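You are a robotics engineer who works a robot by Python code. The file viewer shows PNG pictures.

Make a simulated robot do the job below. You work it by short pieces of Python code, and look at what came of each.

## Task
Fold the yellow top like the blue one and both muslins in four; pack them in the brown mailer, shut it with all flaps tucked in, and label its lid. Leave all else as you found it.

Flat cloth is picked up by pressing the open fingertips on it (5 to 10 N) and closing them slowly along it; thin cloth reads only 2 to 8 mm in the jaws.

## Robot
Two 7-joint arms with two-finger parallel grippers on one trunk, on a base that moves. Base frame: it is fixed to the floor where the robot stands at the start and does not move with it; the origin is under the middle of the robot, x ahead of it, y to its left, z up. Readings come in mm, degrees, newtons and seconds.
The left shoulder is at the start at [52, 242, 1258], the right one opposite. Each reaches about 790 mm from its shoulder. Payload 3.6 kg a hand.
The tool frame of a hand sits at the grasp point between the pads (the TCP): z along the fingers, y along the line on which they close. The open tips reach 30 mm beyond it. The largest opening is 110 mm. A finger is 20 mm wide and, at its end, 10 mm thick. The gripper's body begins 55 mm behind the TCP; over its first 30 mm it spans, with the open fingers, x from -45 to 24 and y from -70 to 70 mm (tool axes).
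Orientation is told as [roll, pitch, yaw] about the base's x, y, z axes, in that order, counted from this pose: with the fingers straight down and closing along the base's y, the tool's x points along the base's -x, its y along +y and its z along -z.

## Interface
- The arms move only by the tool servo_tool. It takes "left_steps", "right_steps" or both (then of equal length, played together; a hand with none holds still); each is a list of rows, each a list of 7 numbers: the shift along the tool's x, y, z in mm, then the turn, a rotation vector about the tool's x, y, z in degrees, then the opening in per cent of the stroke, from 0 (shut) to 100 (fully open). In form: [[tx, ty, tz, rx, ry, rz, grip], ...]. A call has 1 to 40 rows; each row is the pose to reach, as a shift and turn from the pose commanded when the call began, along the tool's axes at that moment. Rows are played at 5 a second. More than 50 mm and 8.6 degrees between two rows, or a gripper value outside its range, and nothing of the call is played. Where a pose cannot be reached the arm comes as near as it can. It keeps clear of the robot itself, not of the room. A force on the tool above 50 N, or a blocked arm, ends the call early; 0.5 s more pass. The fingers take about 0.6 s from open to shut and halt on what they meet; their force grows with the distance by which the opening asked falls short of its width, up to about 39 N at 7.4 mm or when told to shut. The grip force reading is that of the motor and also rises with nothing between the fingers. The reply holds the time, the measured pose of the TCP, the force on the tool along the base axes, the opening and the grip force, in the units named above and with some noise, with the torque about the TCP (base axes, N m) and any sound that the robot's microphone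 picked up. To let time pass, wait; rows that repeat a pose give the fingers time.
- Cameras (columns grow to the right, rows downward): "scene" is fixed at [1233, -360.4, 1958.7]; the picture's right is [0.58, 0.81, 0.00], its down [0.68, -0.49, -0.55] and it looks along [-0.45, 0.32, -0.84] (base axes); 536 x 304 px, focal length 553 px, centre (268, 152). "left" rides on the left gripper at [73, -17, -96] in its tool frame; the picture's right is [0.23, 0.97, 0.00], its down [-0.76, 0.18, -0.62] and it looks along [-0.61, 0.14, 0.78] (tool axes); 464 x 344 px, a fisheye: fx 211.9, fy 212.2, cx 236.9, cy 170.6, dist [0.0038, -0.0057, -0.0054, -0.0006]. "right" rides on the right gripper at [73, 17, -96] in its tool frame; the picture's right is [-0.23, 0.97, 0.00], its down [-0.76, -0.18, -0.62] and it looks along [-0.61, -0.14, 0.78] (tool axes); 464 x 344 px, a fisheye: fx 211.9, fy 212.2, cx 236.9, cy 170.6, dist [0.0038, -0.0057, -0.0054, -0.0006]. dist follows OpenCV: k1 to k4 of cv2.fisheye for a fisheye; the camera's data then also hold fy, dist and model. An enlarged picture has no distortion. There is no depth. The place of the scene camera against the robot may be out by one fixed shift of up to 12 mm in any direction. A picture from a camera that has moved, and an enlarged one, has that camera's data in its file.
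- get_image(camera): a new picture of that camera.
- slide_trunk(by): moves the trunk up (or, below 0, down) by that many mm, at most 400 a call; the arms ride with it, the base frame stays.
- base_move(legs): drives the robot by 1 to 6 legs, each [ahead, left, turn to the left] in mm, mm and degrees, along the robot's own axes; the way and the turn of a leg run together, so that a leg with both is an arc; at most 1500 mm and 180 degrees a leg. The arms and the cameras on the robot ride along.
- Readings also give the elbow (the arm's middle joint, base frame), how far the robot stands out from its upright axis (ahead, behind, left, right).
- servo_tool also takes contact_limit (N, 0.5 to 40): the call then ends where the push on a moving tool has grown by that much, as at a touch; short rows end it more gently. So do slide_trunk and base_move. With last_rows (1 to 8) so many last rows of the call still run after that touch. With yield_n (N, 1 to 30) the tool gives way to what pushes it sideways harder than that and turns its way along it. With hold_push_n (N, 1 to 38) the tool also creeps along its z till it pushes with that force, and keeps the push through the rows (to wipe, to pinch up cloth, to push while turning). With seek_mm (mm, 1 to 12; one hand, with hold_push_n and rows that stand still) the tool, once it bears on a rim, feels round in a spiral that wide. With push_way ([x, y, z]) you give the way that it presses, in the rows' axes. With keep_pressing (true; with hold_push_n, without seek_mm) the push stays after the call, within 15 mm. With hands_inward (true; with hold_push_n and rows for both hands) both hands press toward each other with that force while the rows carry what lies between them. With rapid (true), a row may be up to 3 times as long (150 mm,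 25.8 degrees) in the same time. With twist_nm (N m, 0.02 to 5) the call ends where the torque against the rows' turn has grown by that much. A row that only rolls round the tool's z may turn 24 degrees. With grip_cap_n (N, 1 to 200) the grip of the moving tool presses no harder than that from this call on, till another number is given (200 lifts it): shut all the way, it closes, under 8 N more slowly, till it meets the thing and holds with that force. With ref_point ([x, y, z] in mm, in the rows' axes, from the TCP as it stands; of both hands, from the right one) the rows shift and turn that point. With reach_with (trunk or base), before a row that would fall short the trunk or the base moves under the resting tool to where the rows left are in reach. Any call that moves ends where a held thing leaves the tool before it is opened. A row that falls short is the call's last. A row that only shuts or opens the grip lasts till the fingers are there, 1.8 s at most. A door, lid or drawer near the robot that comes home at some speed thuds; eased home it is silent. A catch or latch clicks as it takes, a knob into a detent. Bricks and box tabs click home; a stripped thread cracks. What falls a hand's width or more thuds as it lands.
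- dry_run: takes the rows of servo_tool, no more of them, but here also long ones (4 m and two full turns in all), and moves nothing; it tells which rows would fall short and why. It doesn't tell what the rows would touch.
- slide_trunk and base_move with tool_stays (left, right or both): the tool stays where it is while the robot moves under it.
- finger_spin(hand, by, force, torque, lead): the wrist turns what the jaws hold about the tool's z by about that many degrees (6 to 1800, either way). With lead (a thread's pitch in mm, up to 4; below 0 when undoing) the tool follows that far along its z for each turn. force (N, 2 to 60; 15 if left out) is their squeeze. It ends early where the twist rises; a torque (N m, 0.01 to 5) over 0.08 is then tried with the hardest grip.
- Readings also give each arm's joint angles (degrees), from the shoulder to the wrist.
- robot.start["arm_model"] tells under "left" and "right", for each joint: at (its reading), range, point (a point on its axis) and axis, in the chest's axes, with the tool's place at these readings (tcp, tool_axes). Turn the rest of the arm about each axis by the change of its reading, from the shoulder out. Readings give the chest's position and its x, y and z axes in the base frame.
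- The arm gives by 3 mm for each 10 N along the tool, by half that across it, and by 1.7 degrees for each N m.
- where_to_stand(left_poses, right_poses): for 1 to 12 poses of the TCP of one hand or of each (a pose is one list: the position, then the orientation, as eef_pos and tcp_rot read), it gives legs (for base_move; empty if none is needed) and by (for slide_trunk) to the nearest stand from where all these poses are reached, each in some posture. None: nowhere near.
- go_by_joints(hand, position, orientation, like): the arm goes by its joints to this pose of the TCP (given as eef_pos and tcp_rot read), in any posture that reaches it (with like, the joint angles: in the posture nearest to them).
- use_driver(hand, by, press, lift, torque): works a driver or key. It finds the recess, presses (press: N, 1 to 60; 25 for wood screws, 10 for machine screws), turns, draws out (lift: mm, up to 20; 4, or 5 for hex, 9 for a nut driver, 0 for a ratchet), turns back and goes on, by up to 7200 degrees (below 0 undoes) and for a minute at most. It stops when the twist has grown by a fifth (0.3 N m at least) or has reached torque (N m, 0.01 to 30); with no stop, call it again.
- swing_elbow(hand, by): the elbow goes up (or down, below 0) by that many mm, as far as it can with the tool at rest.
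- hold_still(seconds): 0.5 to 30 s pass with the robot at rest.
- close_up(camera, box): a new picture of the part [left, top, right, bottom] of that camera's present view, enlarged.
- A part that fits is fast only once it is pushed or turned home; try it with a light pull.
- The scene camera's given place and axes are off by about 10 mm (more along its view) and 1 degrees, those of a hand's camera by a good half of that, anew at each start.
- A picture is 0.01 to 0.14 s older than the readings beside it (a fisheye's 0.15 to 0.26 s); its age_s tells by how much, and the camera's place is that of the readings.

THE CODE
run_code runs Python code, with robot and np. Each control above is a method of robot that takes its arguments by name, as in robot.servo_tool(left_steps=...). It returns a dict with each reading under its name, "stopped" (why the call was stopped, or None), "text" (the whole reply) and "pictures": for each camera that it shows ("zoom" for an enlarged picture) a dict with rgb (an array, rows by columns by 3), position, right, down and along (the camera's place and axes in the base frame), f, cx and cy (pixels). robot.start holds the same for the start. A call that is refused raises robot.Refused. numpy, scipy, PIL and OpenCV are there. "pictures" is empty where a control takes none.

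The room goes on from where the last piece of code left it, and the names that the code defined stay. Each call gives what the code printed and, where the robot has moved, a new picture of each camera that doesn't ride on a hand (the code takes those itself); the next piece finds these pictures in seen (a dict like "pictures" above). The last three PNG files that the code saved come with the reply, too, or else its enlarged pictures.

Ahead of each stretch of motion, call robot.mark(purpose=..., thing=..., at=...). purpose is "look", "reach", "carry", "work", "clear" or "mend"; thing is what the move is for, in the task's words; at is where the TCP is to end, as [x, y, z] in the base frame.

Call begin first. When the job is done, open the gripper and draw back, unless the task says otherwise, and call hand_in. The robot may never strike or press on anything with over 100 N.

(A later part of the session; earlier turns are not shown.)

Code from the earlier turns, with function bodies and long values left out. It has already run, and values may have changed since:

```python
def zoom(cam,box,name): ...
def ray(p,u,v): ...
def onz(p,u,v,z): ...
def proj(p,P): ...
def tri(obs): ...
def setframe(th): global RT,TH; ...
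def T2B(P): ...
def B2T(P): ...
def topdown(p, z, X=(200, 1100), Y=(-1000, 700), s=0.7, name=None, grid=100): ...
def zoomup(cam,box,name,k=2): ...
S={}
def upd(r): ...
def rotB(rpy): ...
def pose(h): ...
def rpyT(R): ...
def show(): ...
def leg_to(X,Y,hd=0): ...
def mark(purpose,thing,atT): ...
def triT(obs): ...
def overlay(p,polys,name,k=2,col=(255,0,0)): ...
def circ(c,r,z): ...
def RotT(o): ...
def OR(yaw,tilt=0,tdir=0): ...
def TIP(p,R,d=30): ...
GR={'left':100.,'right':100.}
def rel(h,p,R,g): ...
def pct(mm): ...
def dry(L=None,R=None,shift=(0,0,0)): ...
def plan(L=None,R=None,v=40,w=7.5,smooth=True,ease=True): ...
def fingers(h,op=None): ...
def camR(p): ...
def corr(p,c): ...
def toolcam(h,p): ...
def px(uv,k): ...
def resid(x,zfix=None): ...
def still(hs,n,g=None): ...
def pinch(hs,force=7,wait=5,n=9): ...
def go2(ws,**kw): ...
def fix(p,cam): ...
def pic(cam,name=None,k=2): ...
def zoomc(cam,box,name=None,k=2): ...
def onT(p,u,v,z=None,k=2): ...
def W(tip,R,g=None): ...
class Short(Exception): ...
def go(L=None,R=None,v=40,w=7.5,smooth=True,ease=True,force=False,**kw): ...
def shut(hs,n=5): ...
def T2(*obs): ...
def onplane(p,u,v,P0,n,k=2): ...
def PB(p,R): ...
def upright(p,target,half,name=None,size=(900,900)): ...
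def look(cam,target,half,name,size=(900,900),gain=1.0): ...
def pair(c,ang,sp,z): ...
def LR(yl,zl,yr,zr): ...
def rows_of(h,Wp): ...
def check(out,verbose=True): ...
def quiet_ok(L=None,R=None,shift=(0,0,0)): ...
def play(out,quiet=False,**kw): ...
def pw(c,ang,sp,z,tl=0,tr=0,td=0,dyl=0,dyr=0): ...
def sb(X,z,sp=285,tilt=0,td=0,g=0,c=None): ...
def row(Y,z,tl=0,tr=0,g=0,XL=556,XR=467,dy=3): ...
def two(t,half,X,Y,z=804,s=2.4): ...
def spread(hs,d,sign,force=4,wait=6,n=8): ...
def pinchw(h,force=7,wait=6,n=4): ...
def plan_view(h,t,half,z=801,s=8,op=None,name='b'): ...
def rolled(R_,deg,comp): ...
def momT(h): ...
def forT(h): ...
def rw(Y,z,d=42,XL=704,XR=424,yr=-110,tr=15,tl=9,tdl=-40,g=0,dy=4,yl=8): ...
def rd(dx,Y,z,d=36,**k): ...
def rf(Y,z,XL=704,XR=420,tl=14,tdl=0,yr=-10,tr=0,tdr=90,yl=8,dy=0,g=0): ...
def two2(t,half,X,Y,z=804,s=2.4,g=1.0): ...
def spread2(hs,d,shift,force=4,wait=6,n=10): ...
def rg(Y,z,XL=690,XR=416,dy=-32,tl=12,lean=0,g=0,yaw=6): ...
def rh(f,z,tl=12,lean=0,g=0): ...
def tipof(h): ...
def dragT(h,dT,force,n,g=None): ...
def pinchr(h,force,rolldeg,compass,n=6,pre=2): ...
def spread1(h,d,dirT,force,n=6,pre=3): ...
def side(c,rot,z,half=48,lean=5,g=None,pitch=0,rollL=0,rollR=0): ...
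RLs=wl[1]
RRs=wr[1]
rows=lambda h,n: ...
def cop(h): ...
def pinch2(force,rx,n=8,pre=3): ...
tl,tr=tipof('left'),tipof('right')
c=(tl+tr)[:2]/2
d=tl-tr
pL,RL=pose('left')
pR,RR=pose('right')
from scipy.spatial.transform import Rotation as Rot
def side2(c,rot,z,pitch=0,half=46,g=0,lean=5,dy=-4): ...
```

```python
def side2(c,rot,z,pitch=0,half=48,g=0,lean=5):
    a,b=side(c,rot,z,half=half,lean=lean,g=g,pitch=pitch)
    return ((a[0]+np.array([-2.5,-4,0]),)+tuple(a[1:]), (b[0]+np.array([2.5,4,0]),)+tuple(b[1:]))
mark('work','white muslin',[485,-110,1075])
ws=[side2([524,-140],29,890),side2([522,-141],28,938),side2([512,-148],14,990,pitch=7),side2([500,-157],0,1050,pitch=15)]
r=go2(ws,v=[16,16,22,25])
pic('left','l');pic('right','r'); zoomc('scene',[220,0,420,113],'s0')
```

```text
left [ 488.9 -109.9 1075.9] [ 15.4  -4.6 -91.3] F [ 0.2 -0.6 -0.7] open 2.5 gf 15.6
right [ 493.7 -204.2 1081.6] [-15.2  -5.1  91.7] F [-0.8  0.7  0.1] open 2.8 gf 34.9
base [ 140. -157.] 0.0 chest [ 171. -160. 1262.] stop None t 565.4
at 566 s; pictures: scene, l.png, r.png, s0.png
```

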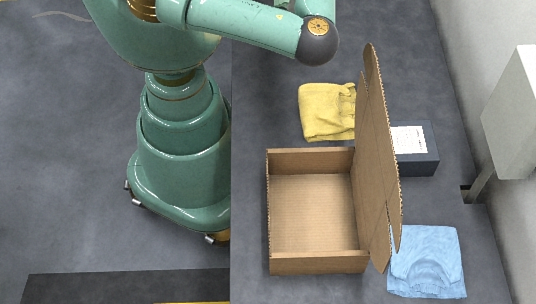

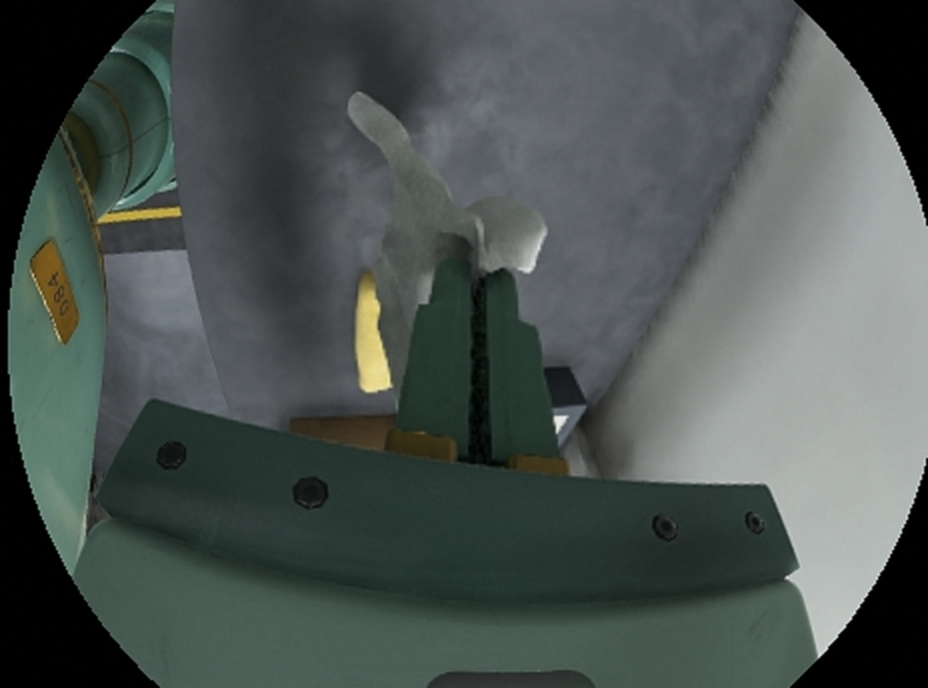

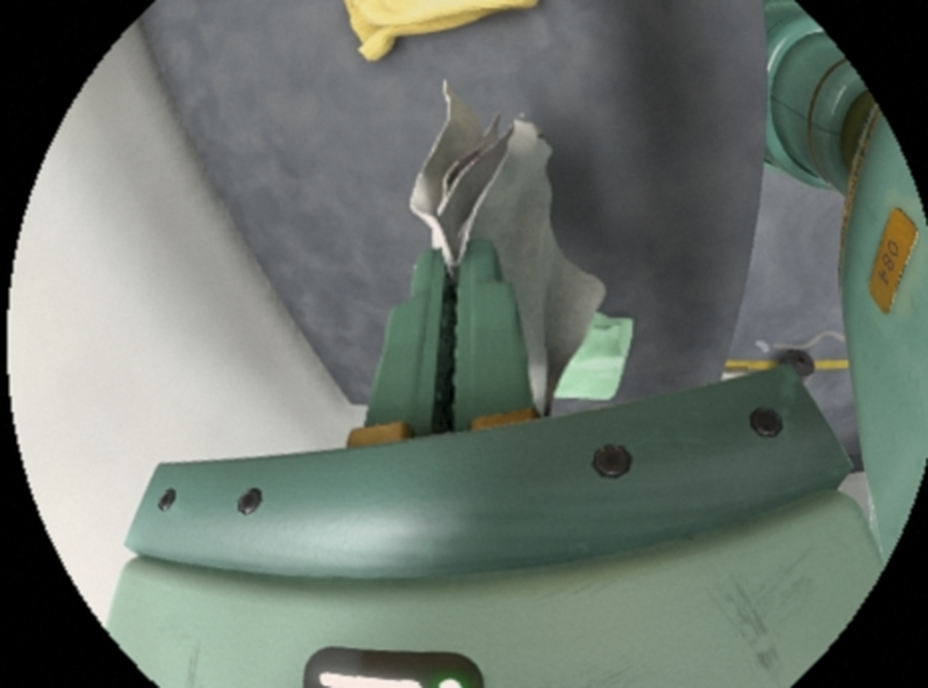

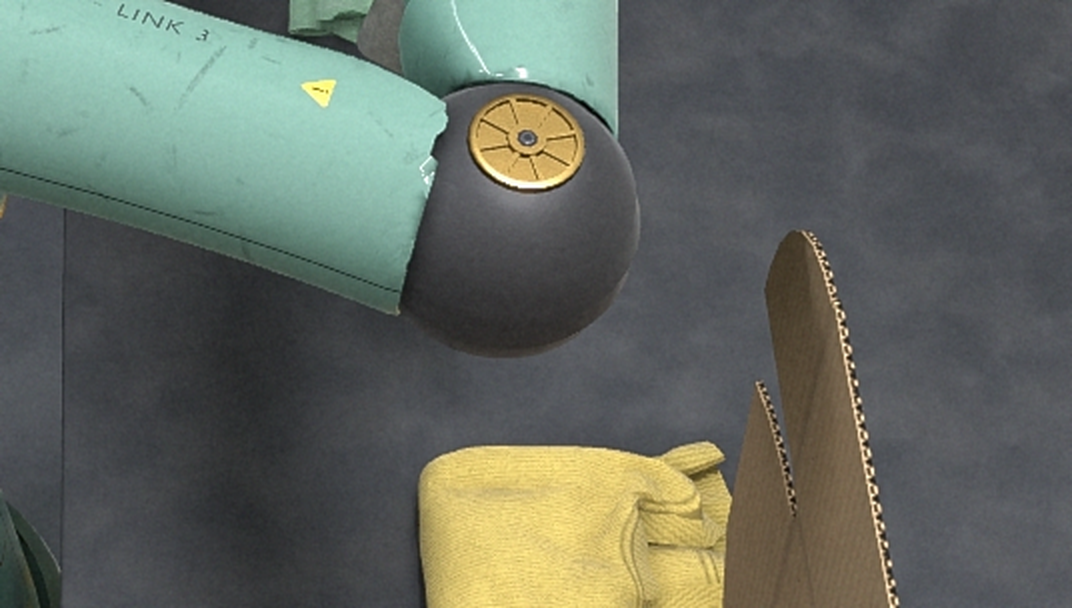

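```python
pl=pic('left','l'); pr=pic('right','r')
def onsphere(p,u,v,C,Rr,k=2):
    a=np.array(onT(p,u,v,900,k)); b=np.array(onT(p,u,v,1000,k)); d=(a-b)/np.linalg.norm(a-b)
    o=b-np.array(C); B=o@d; D=B*B-(o@o-Rr*Rr)
    return (b+d*(-B+np.sqrt(max(D,0)))).round(0)
tl,tr=tipof('left'),tipof('right'); print(tl,tr)
for uv in [(357,97),(530,268),(545,225)]: print('L',uv,onsphere(pl,*uv,tl,133))
for uv in [(445,80),(499,115),(521,116),(605,292)]: print('R',uv,onsphere(pr,*uv,tr,133))
print(T2((pl,357,97,2),(pr,605,292,2)))
zoomc('scene',[250,0,350,40],'s0')
look('left',tl+[0,10,-90],110,'lz',gain=1.5); look('right',tr+[0,0,-90],110,'rz',gain=1.2)
```

```text
[ 496.84384235 -112.37748389 1047.07030193] [ 501.49937314 -201.42976279 1052.76411828]
L (357, 97) [457. -85. 923.]
L (530, 268) [ 570. -170.  952.]
L (545, 225) [ 575. -143.  944.]
R (445, 80) [ 534. -242.  930.]
R (499, 115) [ 512. -214.  921.]
R (521, 116) [ 500. -211.  920.]
R (605, 292) [ 460. -114.  961.]
(array([458.9, -84.7, 925. ]), array([2.3, 2.3]))
at 566 s; pictures: s0.png, lz.png, rz.png
```

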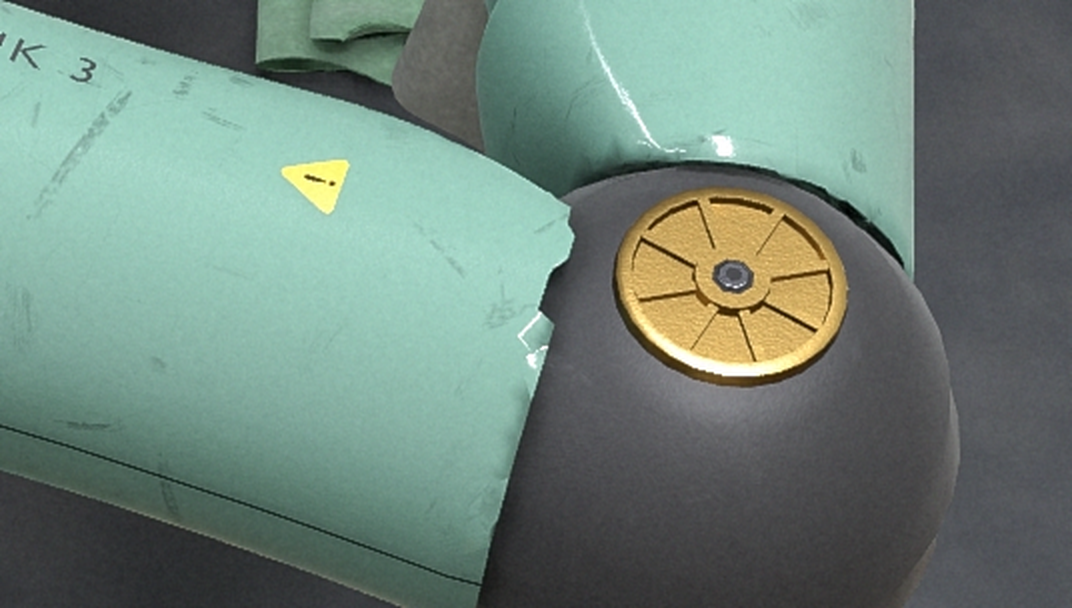

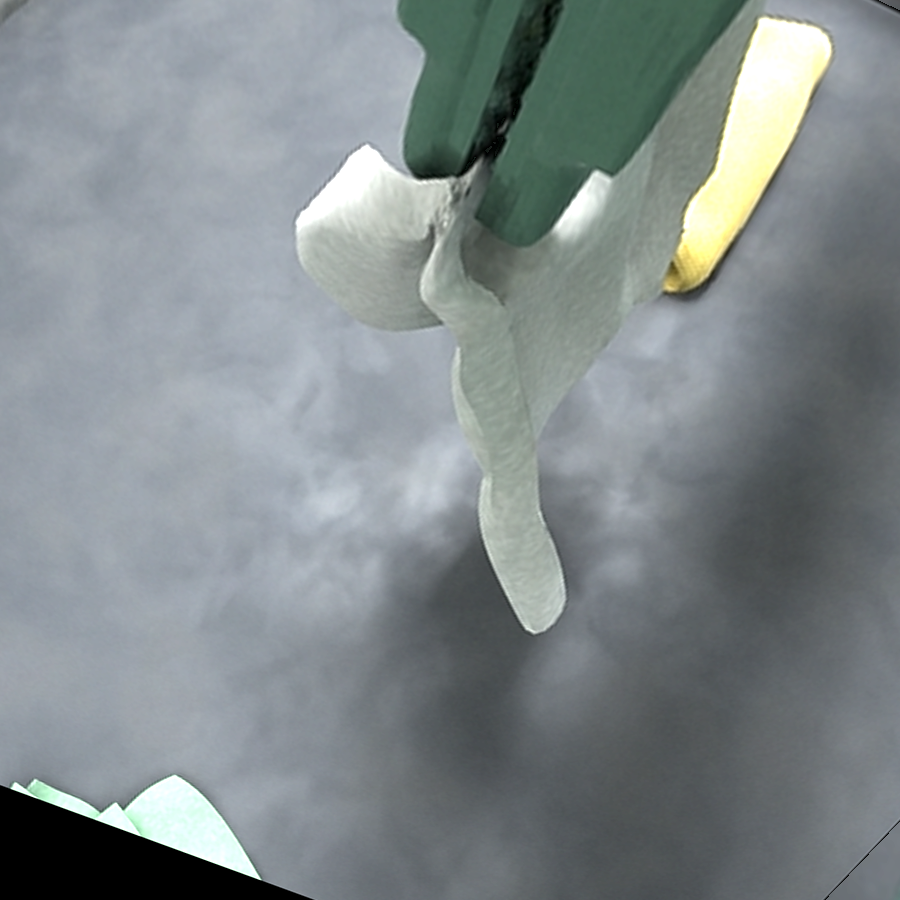

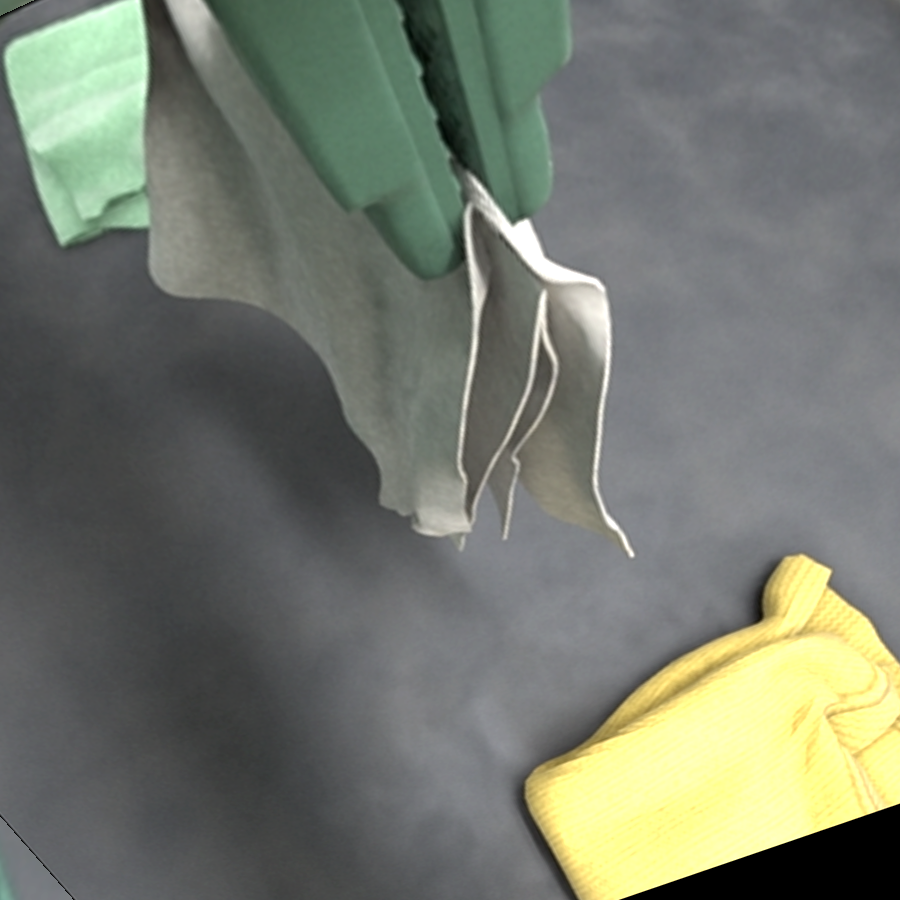

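```python
print(B2T(S['right_elbow']),B2T(S['left_elbow']),S['stands out'],S['trunk travel left (down, up)'])
ws=[side2([590,-135],0,975,pitch=26),side2([606,-125],0,930,pitch=30),side2([565,-125],0,915,pitch=30),side2([515,-125],0,885,pitch=30),side2([470,-125],0,840,pitch=28),side2([450,-125],0,818,pitch=25)]
for w in ws: print(quiet_ok(L=[w[0]],R=[w[1]]) if False else '', w[0][0].round(0),w[1][0].round(0))
```

```text
[ 482.97152101 -505.19514041 1219.        ] [ 481.85277223  188.71117055 1217.3       ] [410.0, 310.0, 410.0, 410.0] [-376.0, 387.0]
 [574. -88. 999.] [ 579. -182. 1004.]
 [589. -78. 953.] [ 594. -172.  958.]
 [548. -78. 938.] [ 553. -172.  943.]
 [498. -78. 908.] [ 503. -172.  913.]
 [453. -78. 864.] [ 458. -172.  869.]
 [435. -78. 843.] [ 440. -172.  848.]
at 566 s; pictures: none, as the robot has not moved
```

```python
Yc=-120
ws=[side2([550,-135],0,990,pitch=24),side2([578,Yc],0,932,pitch=30),side2([570,Yc],0,918,pitch=30),side2([530,Yc],0,908,pitch=30),side2([490,Yc],0,885,pitch=30)]
mark('work','white muslin',[410,-75,843])
r=go2(ws,v=[25,22,10,12,14])
print(B2T(S['right_elbow']))
pic('left','l');pic('right','r')
```

```text
DRY: left hand would fall short: row 8, 9, 10, 11, 12, 13, 14, 15, 16 (row 8: joint 5, 7 at its end (1 is at the shoulder); short by 12.0 mm and 1.0 degrees; another posture of the arm reaches the last pose; with reach_with the robot looks for a place from which the rows are in reach)
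right hand would fall short: row 9, 10, 11, 12, 13, 14, 15, 16 (row 9: joint 5, 7 at its end (1 is at the shoulder); short by 7.0 mm and 0.0 degrees; another posture of the arm reaches the last pose; with reach_with the robot looks for a place from which the rows are in reach) (of 16 rows)
Traceback (most recent call last):
  File "code232", line 4, in <module>
    r=go2(ws,v=[25,22,10,12,14])
  File "code18", line 5, in go2
    def go2(ws,**kw): return go(L=[w[0] for w in ws],R=[w[1] for w in ws],**kw)
                             ~~^^^^^^^^^^^^^^^^^^^^^^^^^^^^^^^^^^^^^^^^^^^^^^^^
  File "code31", line 12, in go
    if not force and not check(out): raise Short()
                                     ^^^^^^^^^^^^^
Short
at 566 s; pictures: scene
```

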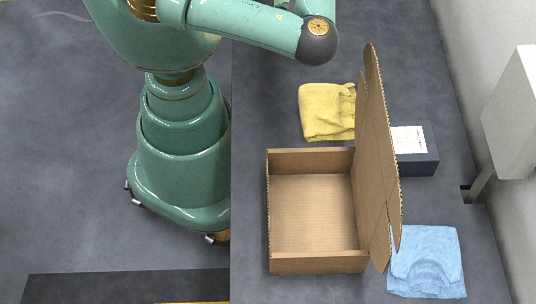

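```python
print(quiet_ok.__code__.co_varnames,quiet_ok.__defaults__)
print(S['left_joint angles'],S['right_joint angles'])
print([j['range'] for j in robot.start['arm_model']['left']['joints']] if isinstance(robot.start['arm_model']['left'],dict) and 'joints' in robot.start['arm_model']['left'] else robot.start['arm_model']['left'])
for X,z in [(578,932),(530,908),(490,885),(450,840),(425,818)]:
    res=[]
    for pt in (5,10,15,20,25):
        w=side2([X,-135],0,z,pitch=pt)
        res.append((pt,quiet_ok([w[0]],[w[1]])))
    print(X,z,[(a,str(b)[:12]) for a,b in res])
```

```text
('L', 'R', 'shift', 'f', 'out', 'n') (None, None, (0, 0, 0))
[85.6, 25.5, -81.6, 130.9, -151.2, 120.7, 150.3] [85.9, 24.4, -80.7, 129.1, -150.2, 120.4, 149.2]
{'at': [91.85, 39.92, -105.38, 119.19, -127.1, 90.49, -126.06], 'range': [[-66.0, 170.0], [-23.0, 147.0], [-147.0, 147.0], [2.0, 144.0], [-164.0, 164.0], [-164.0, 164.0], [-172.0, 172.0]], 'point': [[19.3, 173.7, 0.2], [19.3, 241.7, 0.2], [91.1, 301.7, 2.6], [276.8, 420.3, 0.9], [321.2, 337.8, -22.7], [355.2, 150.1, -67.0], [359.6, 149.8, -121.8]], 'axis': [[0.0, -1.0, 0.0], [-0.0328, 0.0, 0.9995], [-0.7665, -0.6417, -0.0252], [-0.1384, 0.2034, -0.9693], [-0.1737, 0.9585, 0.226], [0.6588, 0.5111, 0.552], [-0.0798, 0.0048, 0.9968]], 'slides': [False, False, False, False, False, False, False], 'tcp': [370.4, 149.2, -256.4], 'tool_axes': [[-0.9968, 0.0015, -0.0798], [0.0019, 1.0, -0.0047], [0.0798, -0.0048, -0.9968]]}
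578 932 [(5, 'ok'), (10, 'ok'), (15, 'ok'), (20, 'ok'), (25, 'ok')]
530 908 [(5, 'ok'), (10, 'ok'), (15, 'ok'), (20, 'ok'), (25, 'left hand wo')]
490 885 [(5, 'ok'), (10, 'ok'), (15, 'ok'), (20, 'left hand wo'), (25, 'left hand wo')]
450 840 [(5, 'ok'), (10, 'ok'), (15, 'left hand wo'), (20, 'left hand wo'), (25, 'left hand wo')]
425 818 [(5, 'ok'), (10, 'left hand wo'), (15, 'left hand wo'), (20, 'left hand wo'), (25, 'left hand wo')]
at 566 s; pictures: scene
```

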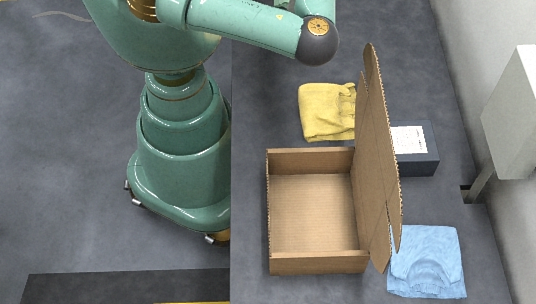

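```python
Yc=-135
ws=[side2([552,-145],0,990,pitch=21),side2([585,Yc],0,932,pitch=24),side2([577,Yc],0,917,pitch=24),side2([535,Yc],0,907,pitch=19),side2([495,Yc],0,885,pitch=14)]
mark('work','white muslin',[425,-90,843])
r=go2(ws,v=[25,22,10,12,14])
print(B2T(S['right_elbow']))
pic('left','l');pic('right','r')
```

```text
left [484.5 -89.5 910.8] [ 14.1  -4.9 -91.2] F [ 0.2 -0.1  0.5] open 2.5 gf 15.8
right [ 490.2 -181.7  915.9] [-14.1  -4.8  91. ] F [-0.7  0.4  0.2] open 2.8 gf 35.5
base [ 140. -157.] 0.0 chest [ 171. -160. 1262.] stop None t 569.7
[ 465.46910365 -484.43278538 1138.        ]
at 570 s; pictures: scene, l.png, r.png
```

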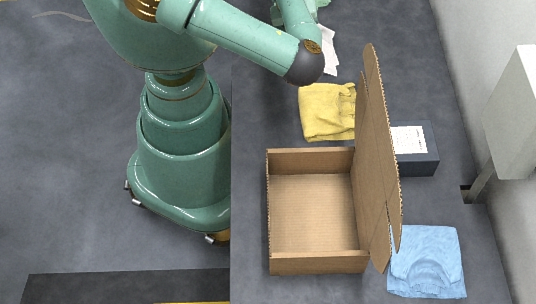

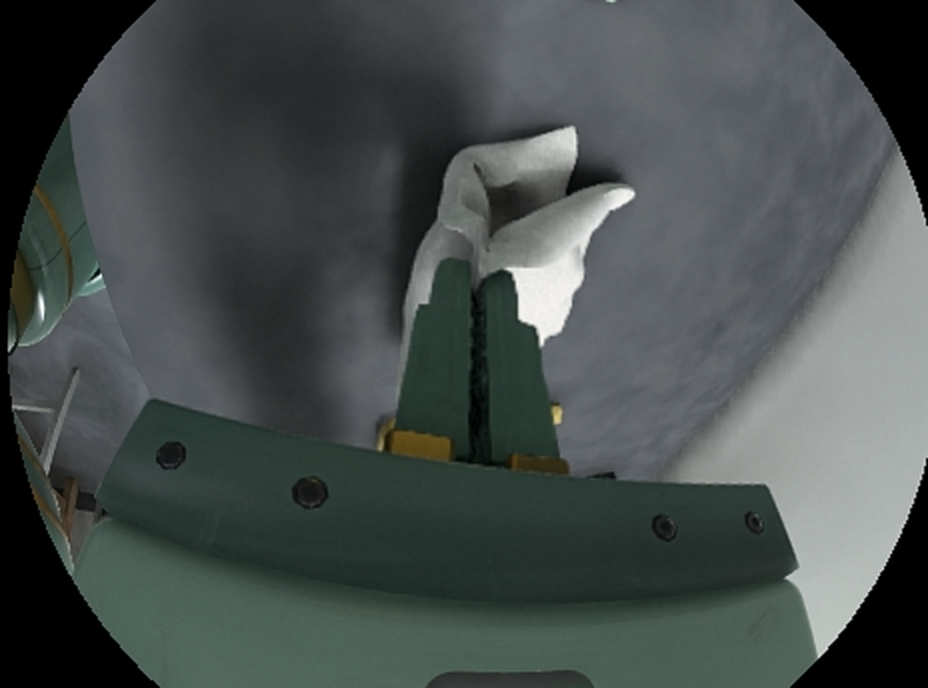

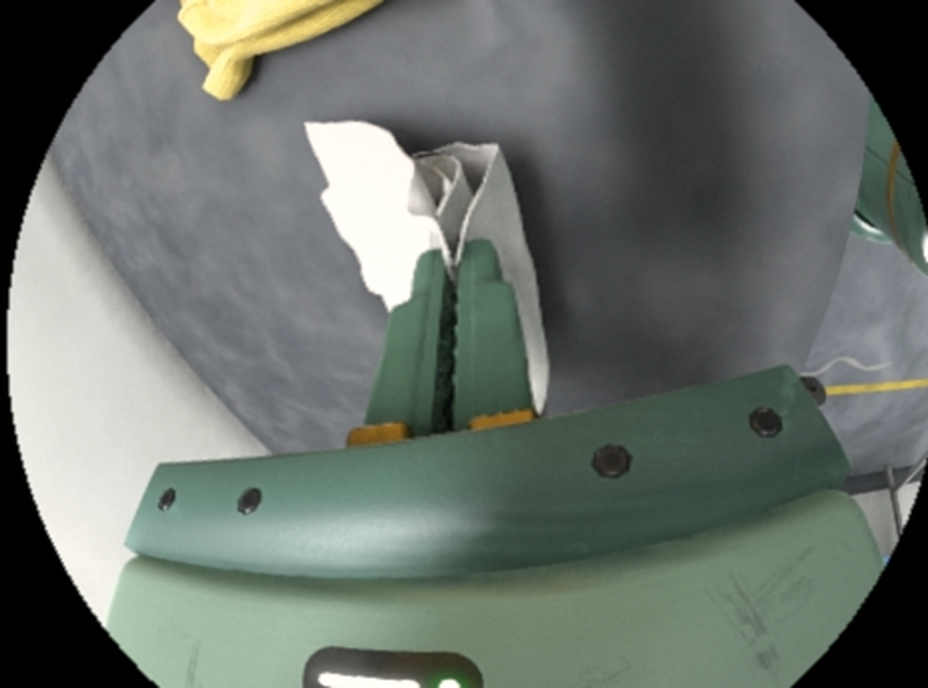

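```python
ws=[side2([458,Yc],0,850,pitch=9),side2([430,Yc],0,820,pitch=5)]
r=go2(ws,v=[14,12])
pl=pic('left','l');pr=pic('right','r')
topdown(pl,806,X=(380,620),Y=(-260,0),s=3,name='tl',grid=50)
topdown(pr,806,X=(380,620),Y=(-260,0),s=3,name='tr',grid=50)
zoomc('scene',[260,10,380,90],'s0')
```

```text
left [425.1 -87.9 848.7] [  5.1  -5.2 -90.7] F [ 0.6 -1.3  1.3] open 2.5 gf 15.5
right [ 430.  -182.2  852.3] [-5.  -5.1 90.4] F [-0.3  0.9  0.4] open 2.8 gf 34.7
base [ 140. -157.] 0.0 chest [ 171. -160. 1262.] stop None t 572.0
at 572 s; pictures: scene, tl.png, tr.png, s0.png
```

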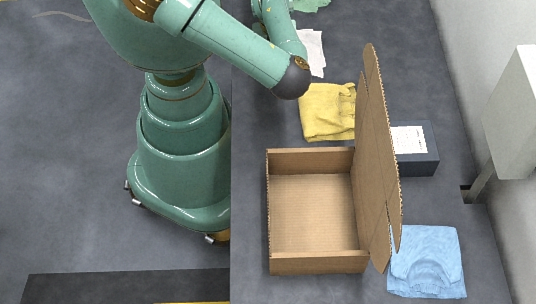

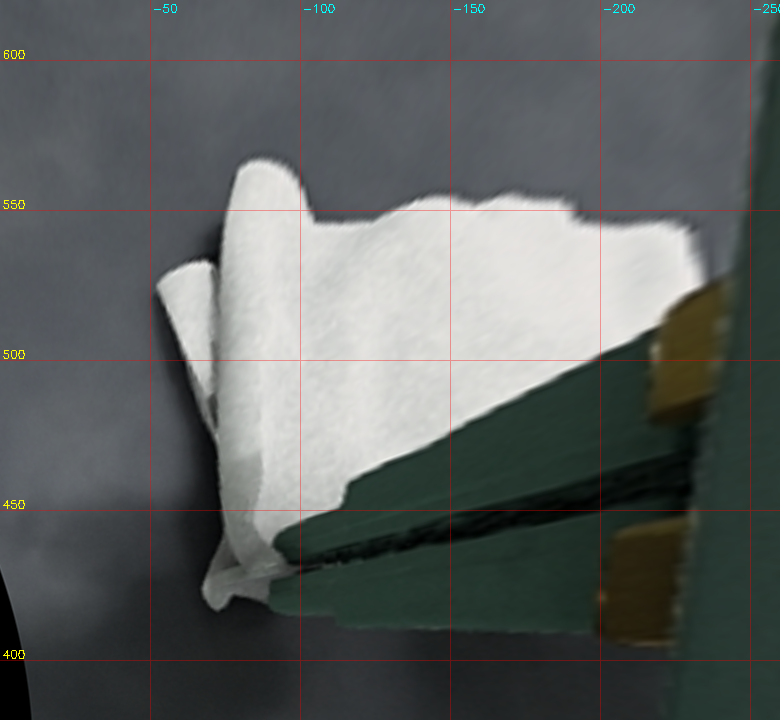

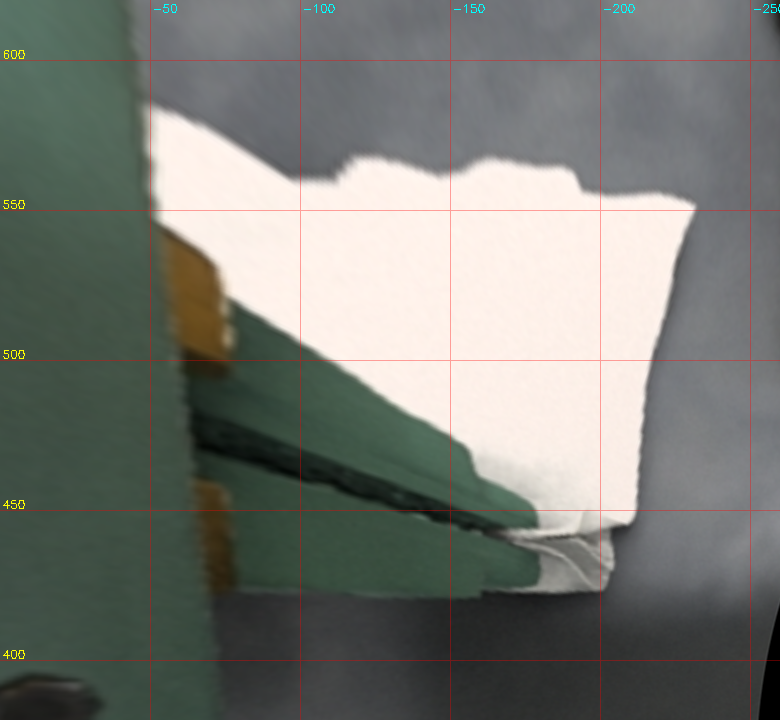

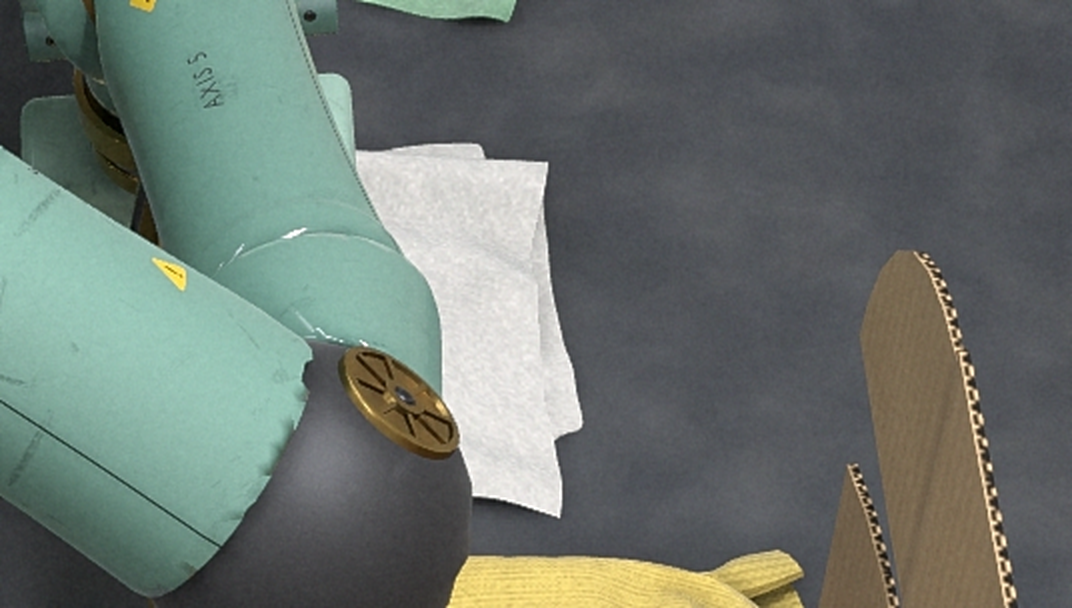

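```python
mark('carry','white muslin',[490,-110,1075])
ws=[side2([465,-140],0,880,pitch=10),side2([495,-150],0,960,pitch=15),side2([505,-157],0,1055,pitch=18)]
r=go2(ws,v=[18,24,30])
print(B2T(S['right_elbow']),B2T(S['left_elbow']))
pl=pic('left','l');pr=pic('right','r')
zoomc('scene',[0,200,300,304],'s0')
```

```text
left [ 494.2 -110.5 1079.6] [ 17.7  -4.9 -91.6] F [ 0.4 -0.4 -0.1] open 2.5 gf 15.7
right [ 499.1 -202.3 1085.9] [-17.9  -4.5  91.6] F [-0.6  0.7  0.1] open 2.8 gf 35.3
base [ 140. -157.] 0.0 chest [ 171. -160. 1262.] stop None t 575.1
[ 486.5093981  -502.92943398 1248.1       ] [ 483.641869   191.2447713 1248.9      ]
at 576 s; pictures: scene, l.png, r.png, s0.png
```

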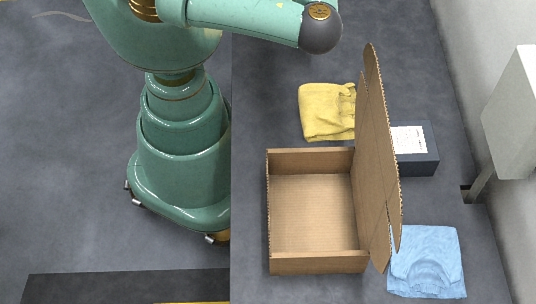

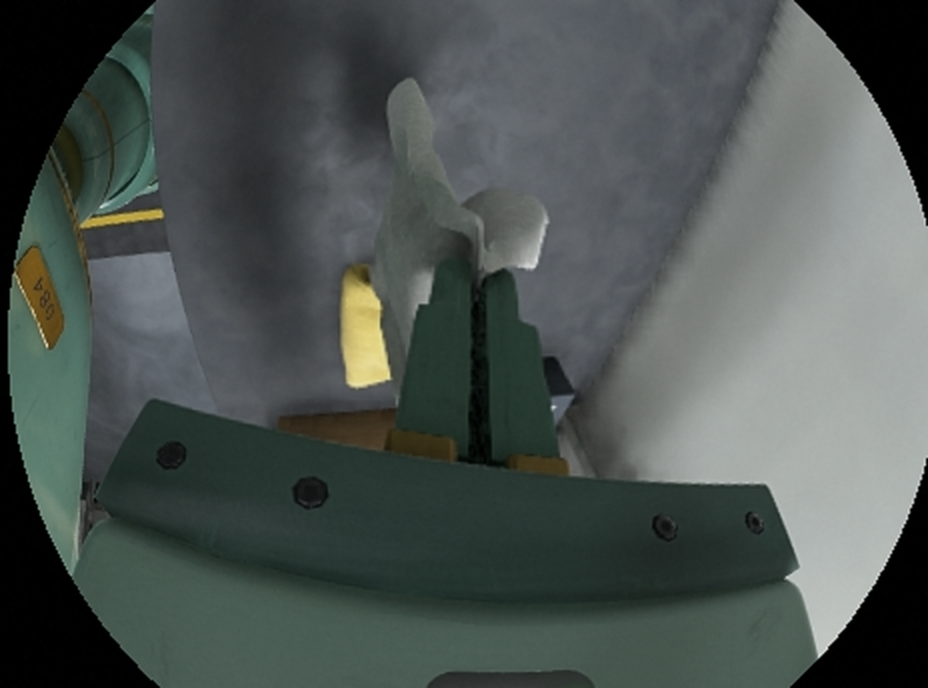

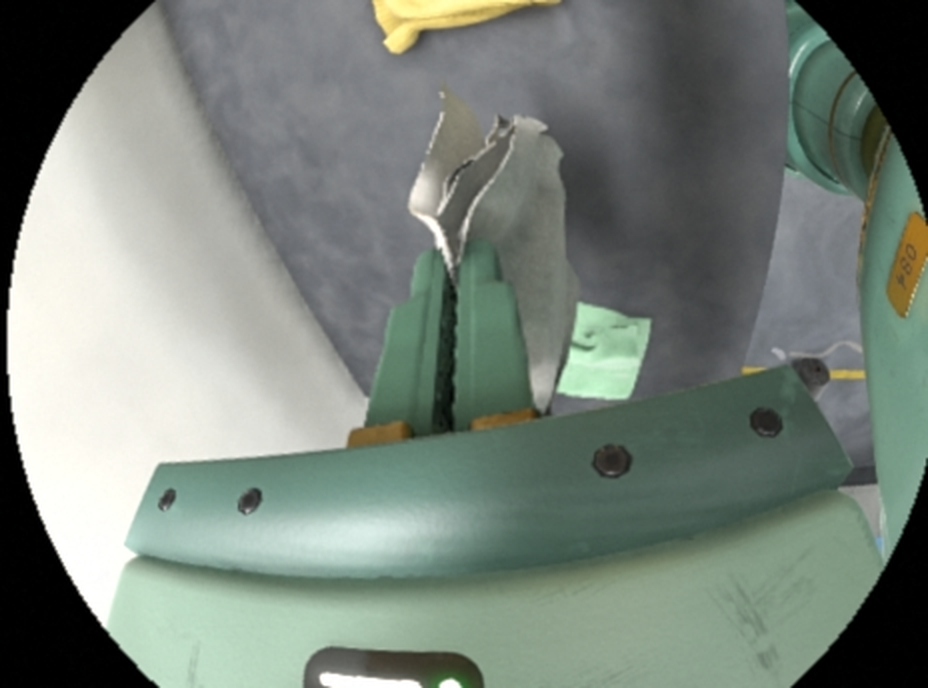

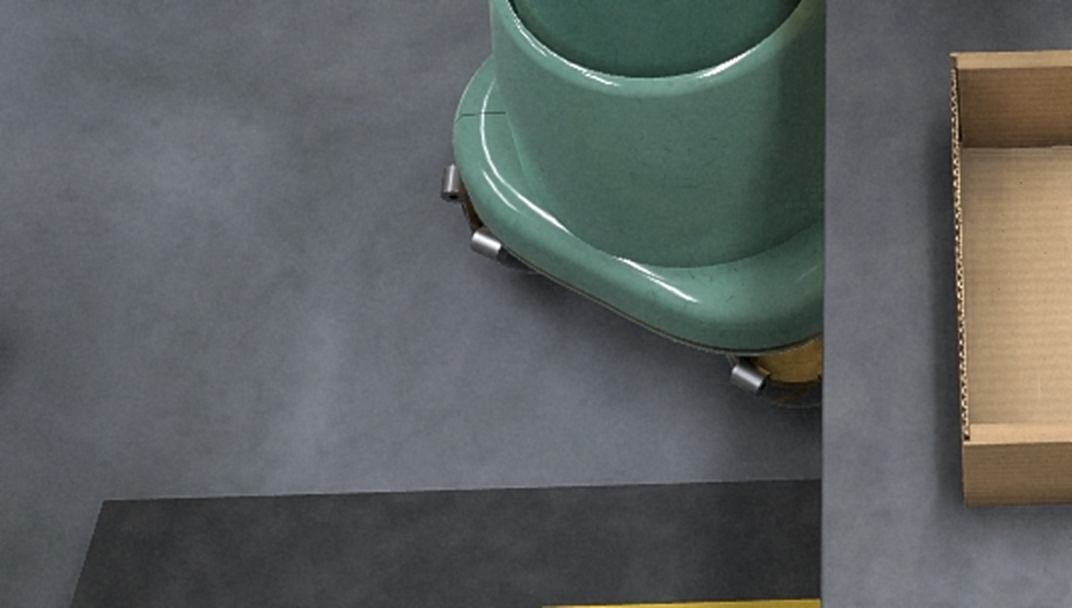

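```python
mark('carry','white muslin',[465,-600,1080])
r=robot.base_move(legs=[leg_to(112,-648)]); upd(r); print(r['text'][:600])
show(); print(S['chest axes'],S['robot x, y, heading'])
pl=pic('left','l');pr=pic('right','r')
```

```text
time: 581.9
left_eef_pos: [452.8, 282.3, 1079.6]
left_tcp_rot: [17.9, -4.8, -35.6]
left_force: [0.6, 0.0, 0.1]
left_moment: [-0.04, 0.09, 0.03]
left_opening: 2.5
left_grip_force: 16.0
left_joint angles: [92.6, 25.9, -87.9, 131.4, -146.2, 112.2, 157.3]
left_elbow: [196.9, 443.0, 1249.1]
right_eef_pos: [531.5, 234.7, 1086.3]
right_tcp_rot: [-17.9, -4.5, 147.6]
right_force: [-1.1, -0.1, 0.3]
right_moment: [-0.04, -0.12, -0.02]
right_opening: 2.8
right_grip_force: 35.5
right_joint angles: [92.3, 24.2, -86.1, 129.4, -146.6, 114.5, 155.1]
right_elbow: [774.0, 55.8, 1248.1]
trunk travel left (down, u
left [ 487.2 -217.5 1079.6] [ 17.9  -4.8 -91.6] F [ 0.3 -0.5  0.1] open 2.5 gf 16.0
right [ 491.8 -309.4 1086.3] [-17.9  -4.5  91.6] F [-0.7  0.9  0.3] open 2.8 gf 35.5
base [ 129. -267.] -0.1 chest [ 164. -267. 1262.] stop stopped in leg 1: the robot was blocked (the scanner: something stands in the base's way); the commanded pose is now the measured one t 581.9
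[[0.5585, 0.8248, -0.0887], [-0.828, 0.5607, 0.0], [0.0497, 0.0734, 0.9961]] [293.5, -42.5, 55.9]
at 582 s; pictures: scene, l.png, r.png
```

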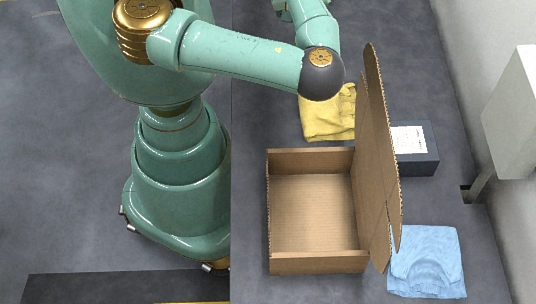

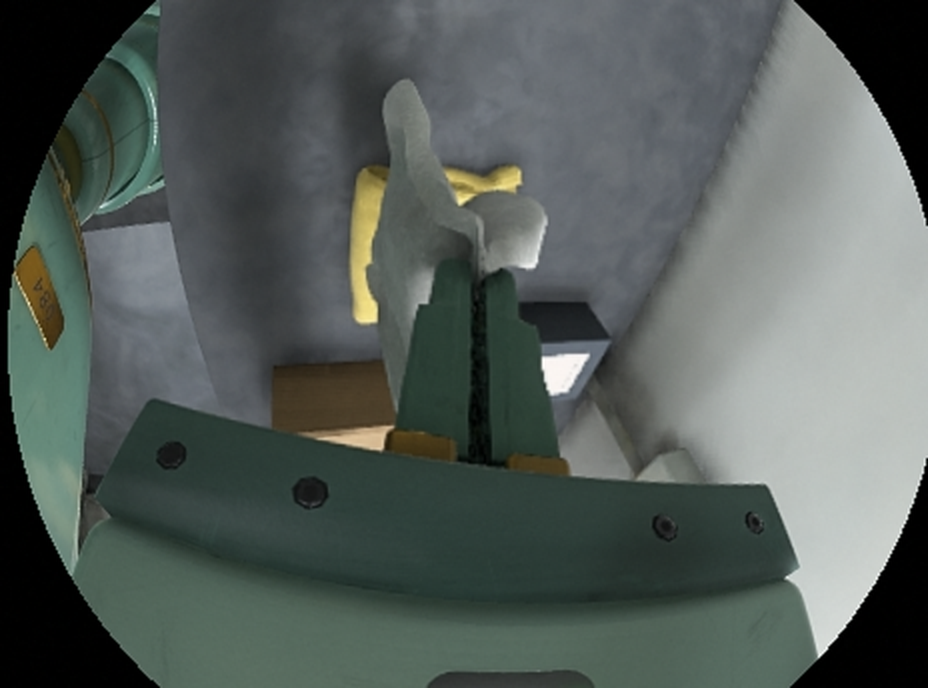

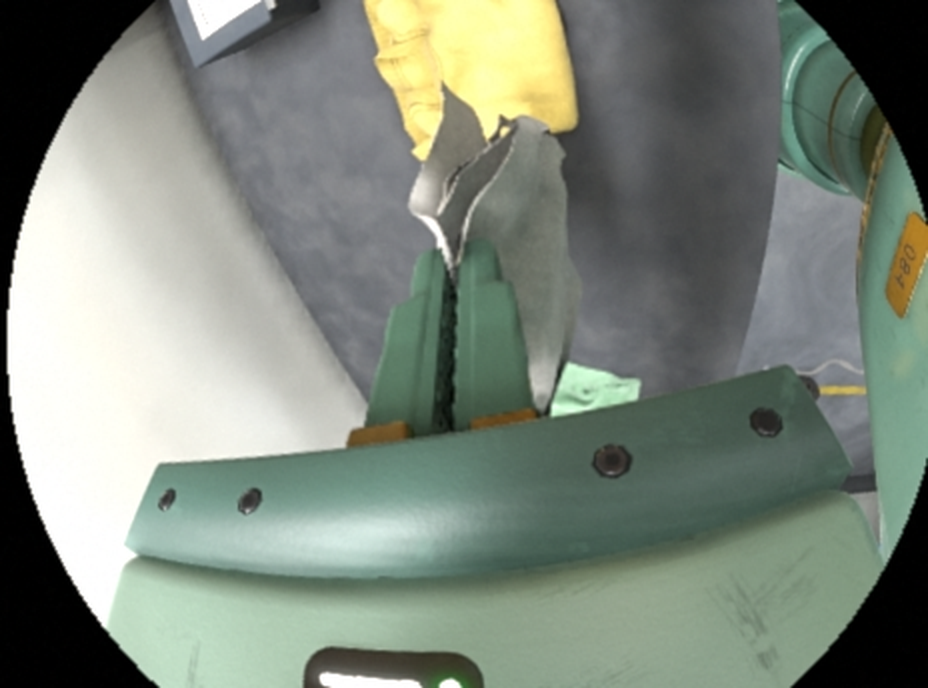

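```python
def baseT():
    x,y,h=S['robot x, y, heading']; return np.array(B2T([x,y,0]))[:2],h-56
print(baseT(), type(ws[0][0][1]))
def emu(w,B,th):
    """target pose as seen from the present stand if the base stood at B, heading th"""
    Bc,hc=baseT(); q=Rot.from_euler('z',hc-th,degrees=True); 
    p=q.apply(np.array(w[0])-[B[0],B[1],0])+[Bc[0],Bc[1],0]
    R=w[1]
    R2=(q*R) if isinstance(R,Rot) else q.as_matrix()@R
    return (p,R2)+tuple(w[2:])
def test2(wl,B,th):
    return quiet_ok([emu(w[0],B,th) for w in wl],[emu(w[1],B,th) for w in wl])
for th,By in [(-25,-240),(-35,-240),(-45,-247),(-55,-260)]:
  for rot in (0,-12):
    out=[]
    for X,z,pt in [(505,1055,15),(560,935,22),(500,880,10),(448,818,0)]:
        w=side2([X,-645+ (X-500)*np.tan(np.radians(rot))],rot,z,pitch=pt)
        out.append(str(test2([w],(135,By),th))[:95].replace('hand would fall short','').replace('(1 is at the shoulder)',''))
    print(th,rot); [print('    ',o) for o in out]
```

```text
(array([ 128.88902034, -267.08822594]), -0.10000000000000142) <class 'numpy.ndarray'>
-25 0
     ok
     left : (row 9: joint 2 at its end ; short by 4.0 mm 
     left : (row 9: joint 2 at its end ; short by 10.0 mm
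     left : (row 9: joint 2 at its end ; short by 6.0 mm 
-25 -12
     ok
     ok
     left : (row 9: joint 2 at its end ; short by 5.0 mm 
     left : (row 10: joint 2 at its end ; short by 16.0 m
-35 0
     ok
     ok
     ok
     ok
-35 -12
     ok
     ok
     ok
     ok
-45 0
     ok
     ok
     ok
     ok
-45 -12
     ok
     ok
     ok
     ok
-55 0
     ok
     left : (row 8: joint 5, 7 at its end ; short by 17.0
     left : (row 8: joint 5, 7 at its end ; short by 18.0
     left : (row 9: joint 5, 7 at its end ; short by 15.0
-55 -12
     ok
     ok
     ok
     ok
at 582 s; pictures: scene
```

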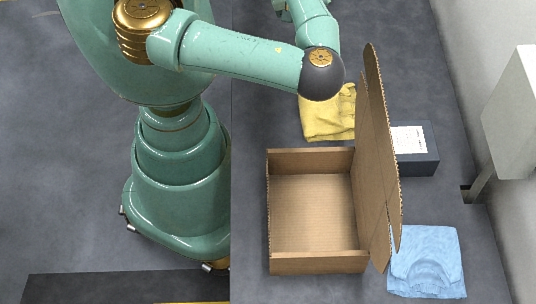

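```python
wl=[side2([505,-650],0,1055,pitch=15),side2([562,-650],0,935,pitch=22),side2([500,-650],0,880,pitch=10),side2([445,-650],0,818,pitch=0),side2([425,-650],0,818,pitch=-3)]
for th in (-38,-42,-46): print(th,test2(wl,(129,-232),th)[:150])
r=robot.base_move(legs=[[0,34,0],[0,0,-42]]); upd(r); print(r['stopped'])
print(baseT()); 
for h in('left','right'): print(h,tipof(h),B2T(S[h+'_elbow']))
pl=pic('left','l');pr=pic('right','r')
```

```text
-38 ok
-42 ok
-46 ok
None
(array([ 134.68060841, -230.25200046]), -42.1)
left [ 434.02833749 -441.49144839 1050.85228915] [ 624.03586076 -203.05904186 1249.1       ]
right [ 379.24810905 -509.30454185 1057.86020857] [ 160.40828385 -720.47497699 1247.9       ]
at 585 s; pictures: scene, l.png, r.png
```

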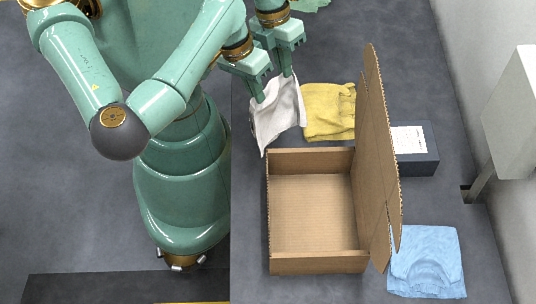

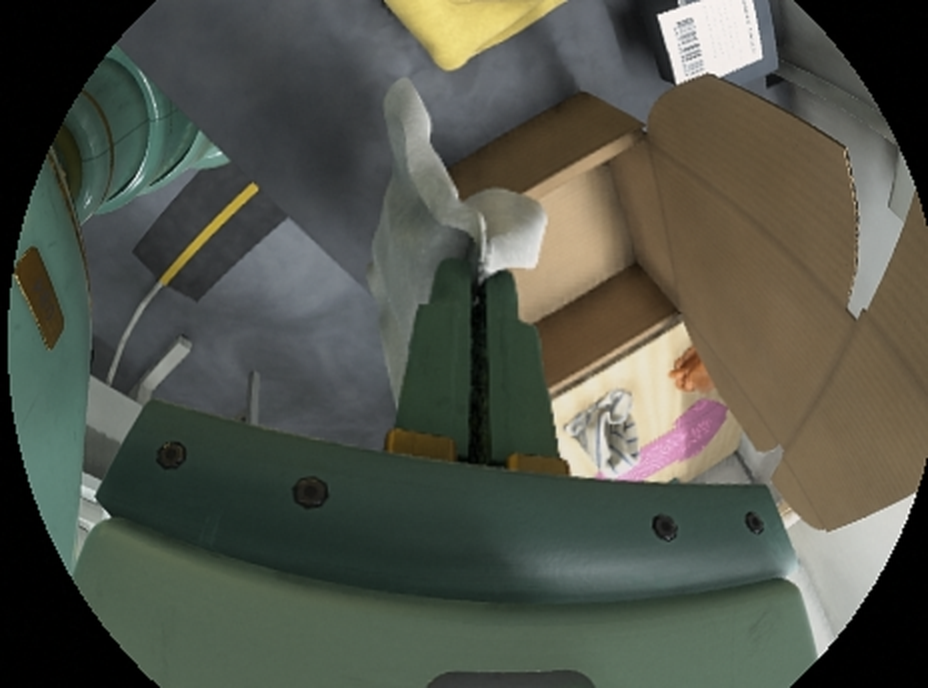

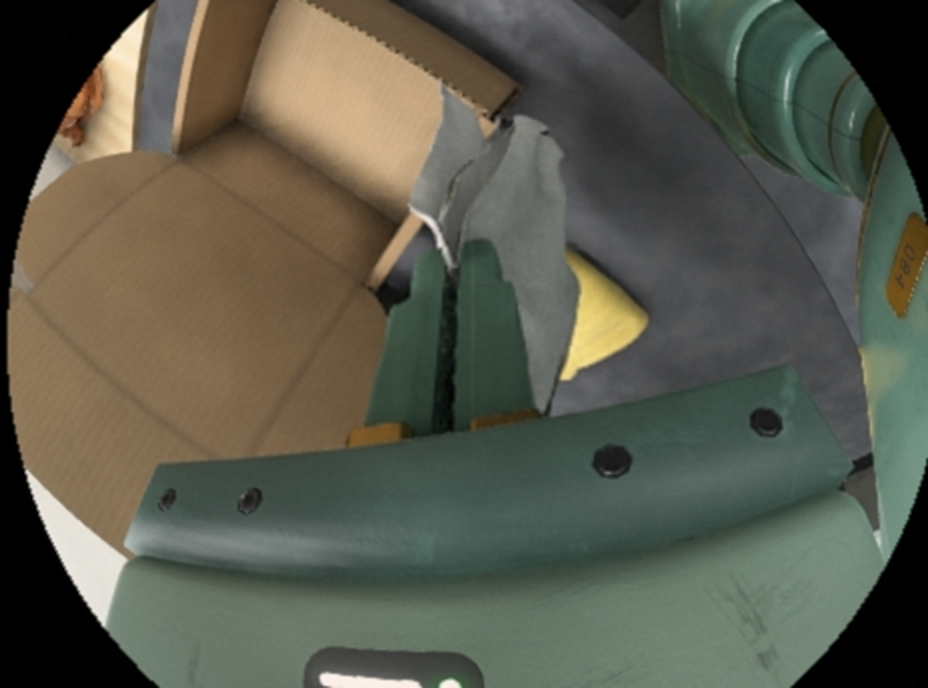

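```python
print('back-left',T2((pl,648,127,2),(pr,367,286,2)))
print('back-right',T2((pl,683,314,2),(pr,177,154,2)))
print('floor BR',T2((pl,637,263,2),(pr,238,120,2)))
print('R rim',onT(pr,177,154,899),onT(pr,367,286,899),onT(pr,520,90,899),onT(pr,305,3,899))
print('L rim',onT(pl,648,127,897),onT(pl,683,314,897),onT(pl,583,91,800))
print('lid top-left fold',onplane(pl,862,314,[600,0,0],[1,0,0],2),'lid top-right',onplane(pl,783,449,[600,0,0],[1,0,0],2),onplane(pr,33,290,[600,0,0],[1,0,0],2))
print(T2((pl,783,449,2),(pr,33,290,2)))
ps=zoomc('scene',[250,30,450,290],'s0')
```

```text
back-left (array([ 590. , -532. ,  905.2]), array([5.4, 5.4]))
back-right (array([ 581.3, -767. ,  915.5]), array([1.4, 1.4]))
floor BR (array([ 574.8, -755.9,  831.3]), array([5.1, 5.1]))
R rim [ 603.  -784.9  899. ] [ 604.6 -535.   899. ] [ 371.7 -529.9  899. ] [ 399.  -688.3  899. ]
L rim [ 589.6 -532.7  897. ] [ 590.1 -797.2  897. ] [ 585.4 -531.   800. ]
lid top-left fold [ 600.  -547.7 1098.4] lid top-right [ 600.  -809.  1097.1] [ 600.  -774.7 1100.8]
(array([ 585.4, -763. , 1103. ]), array([0.6, 0.6]))
at 585 s; pictures: s0.png
```

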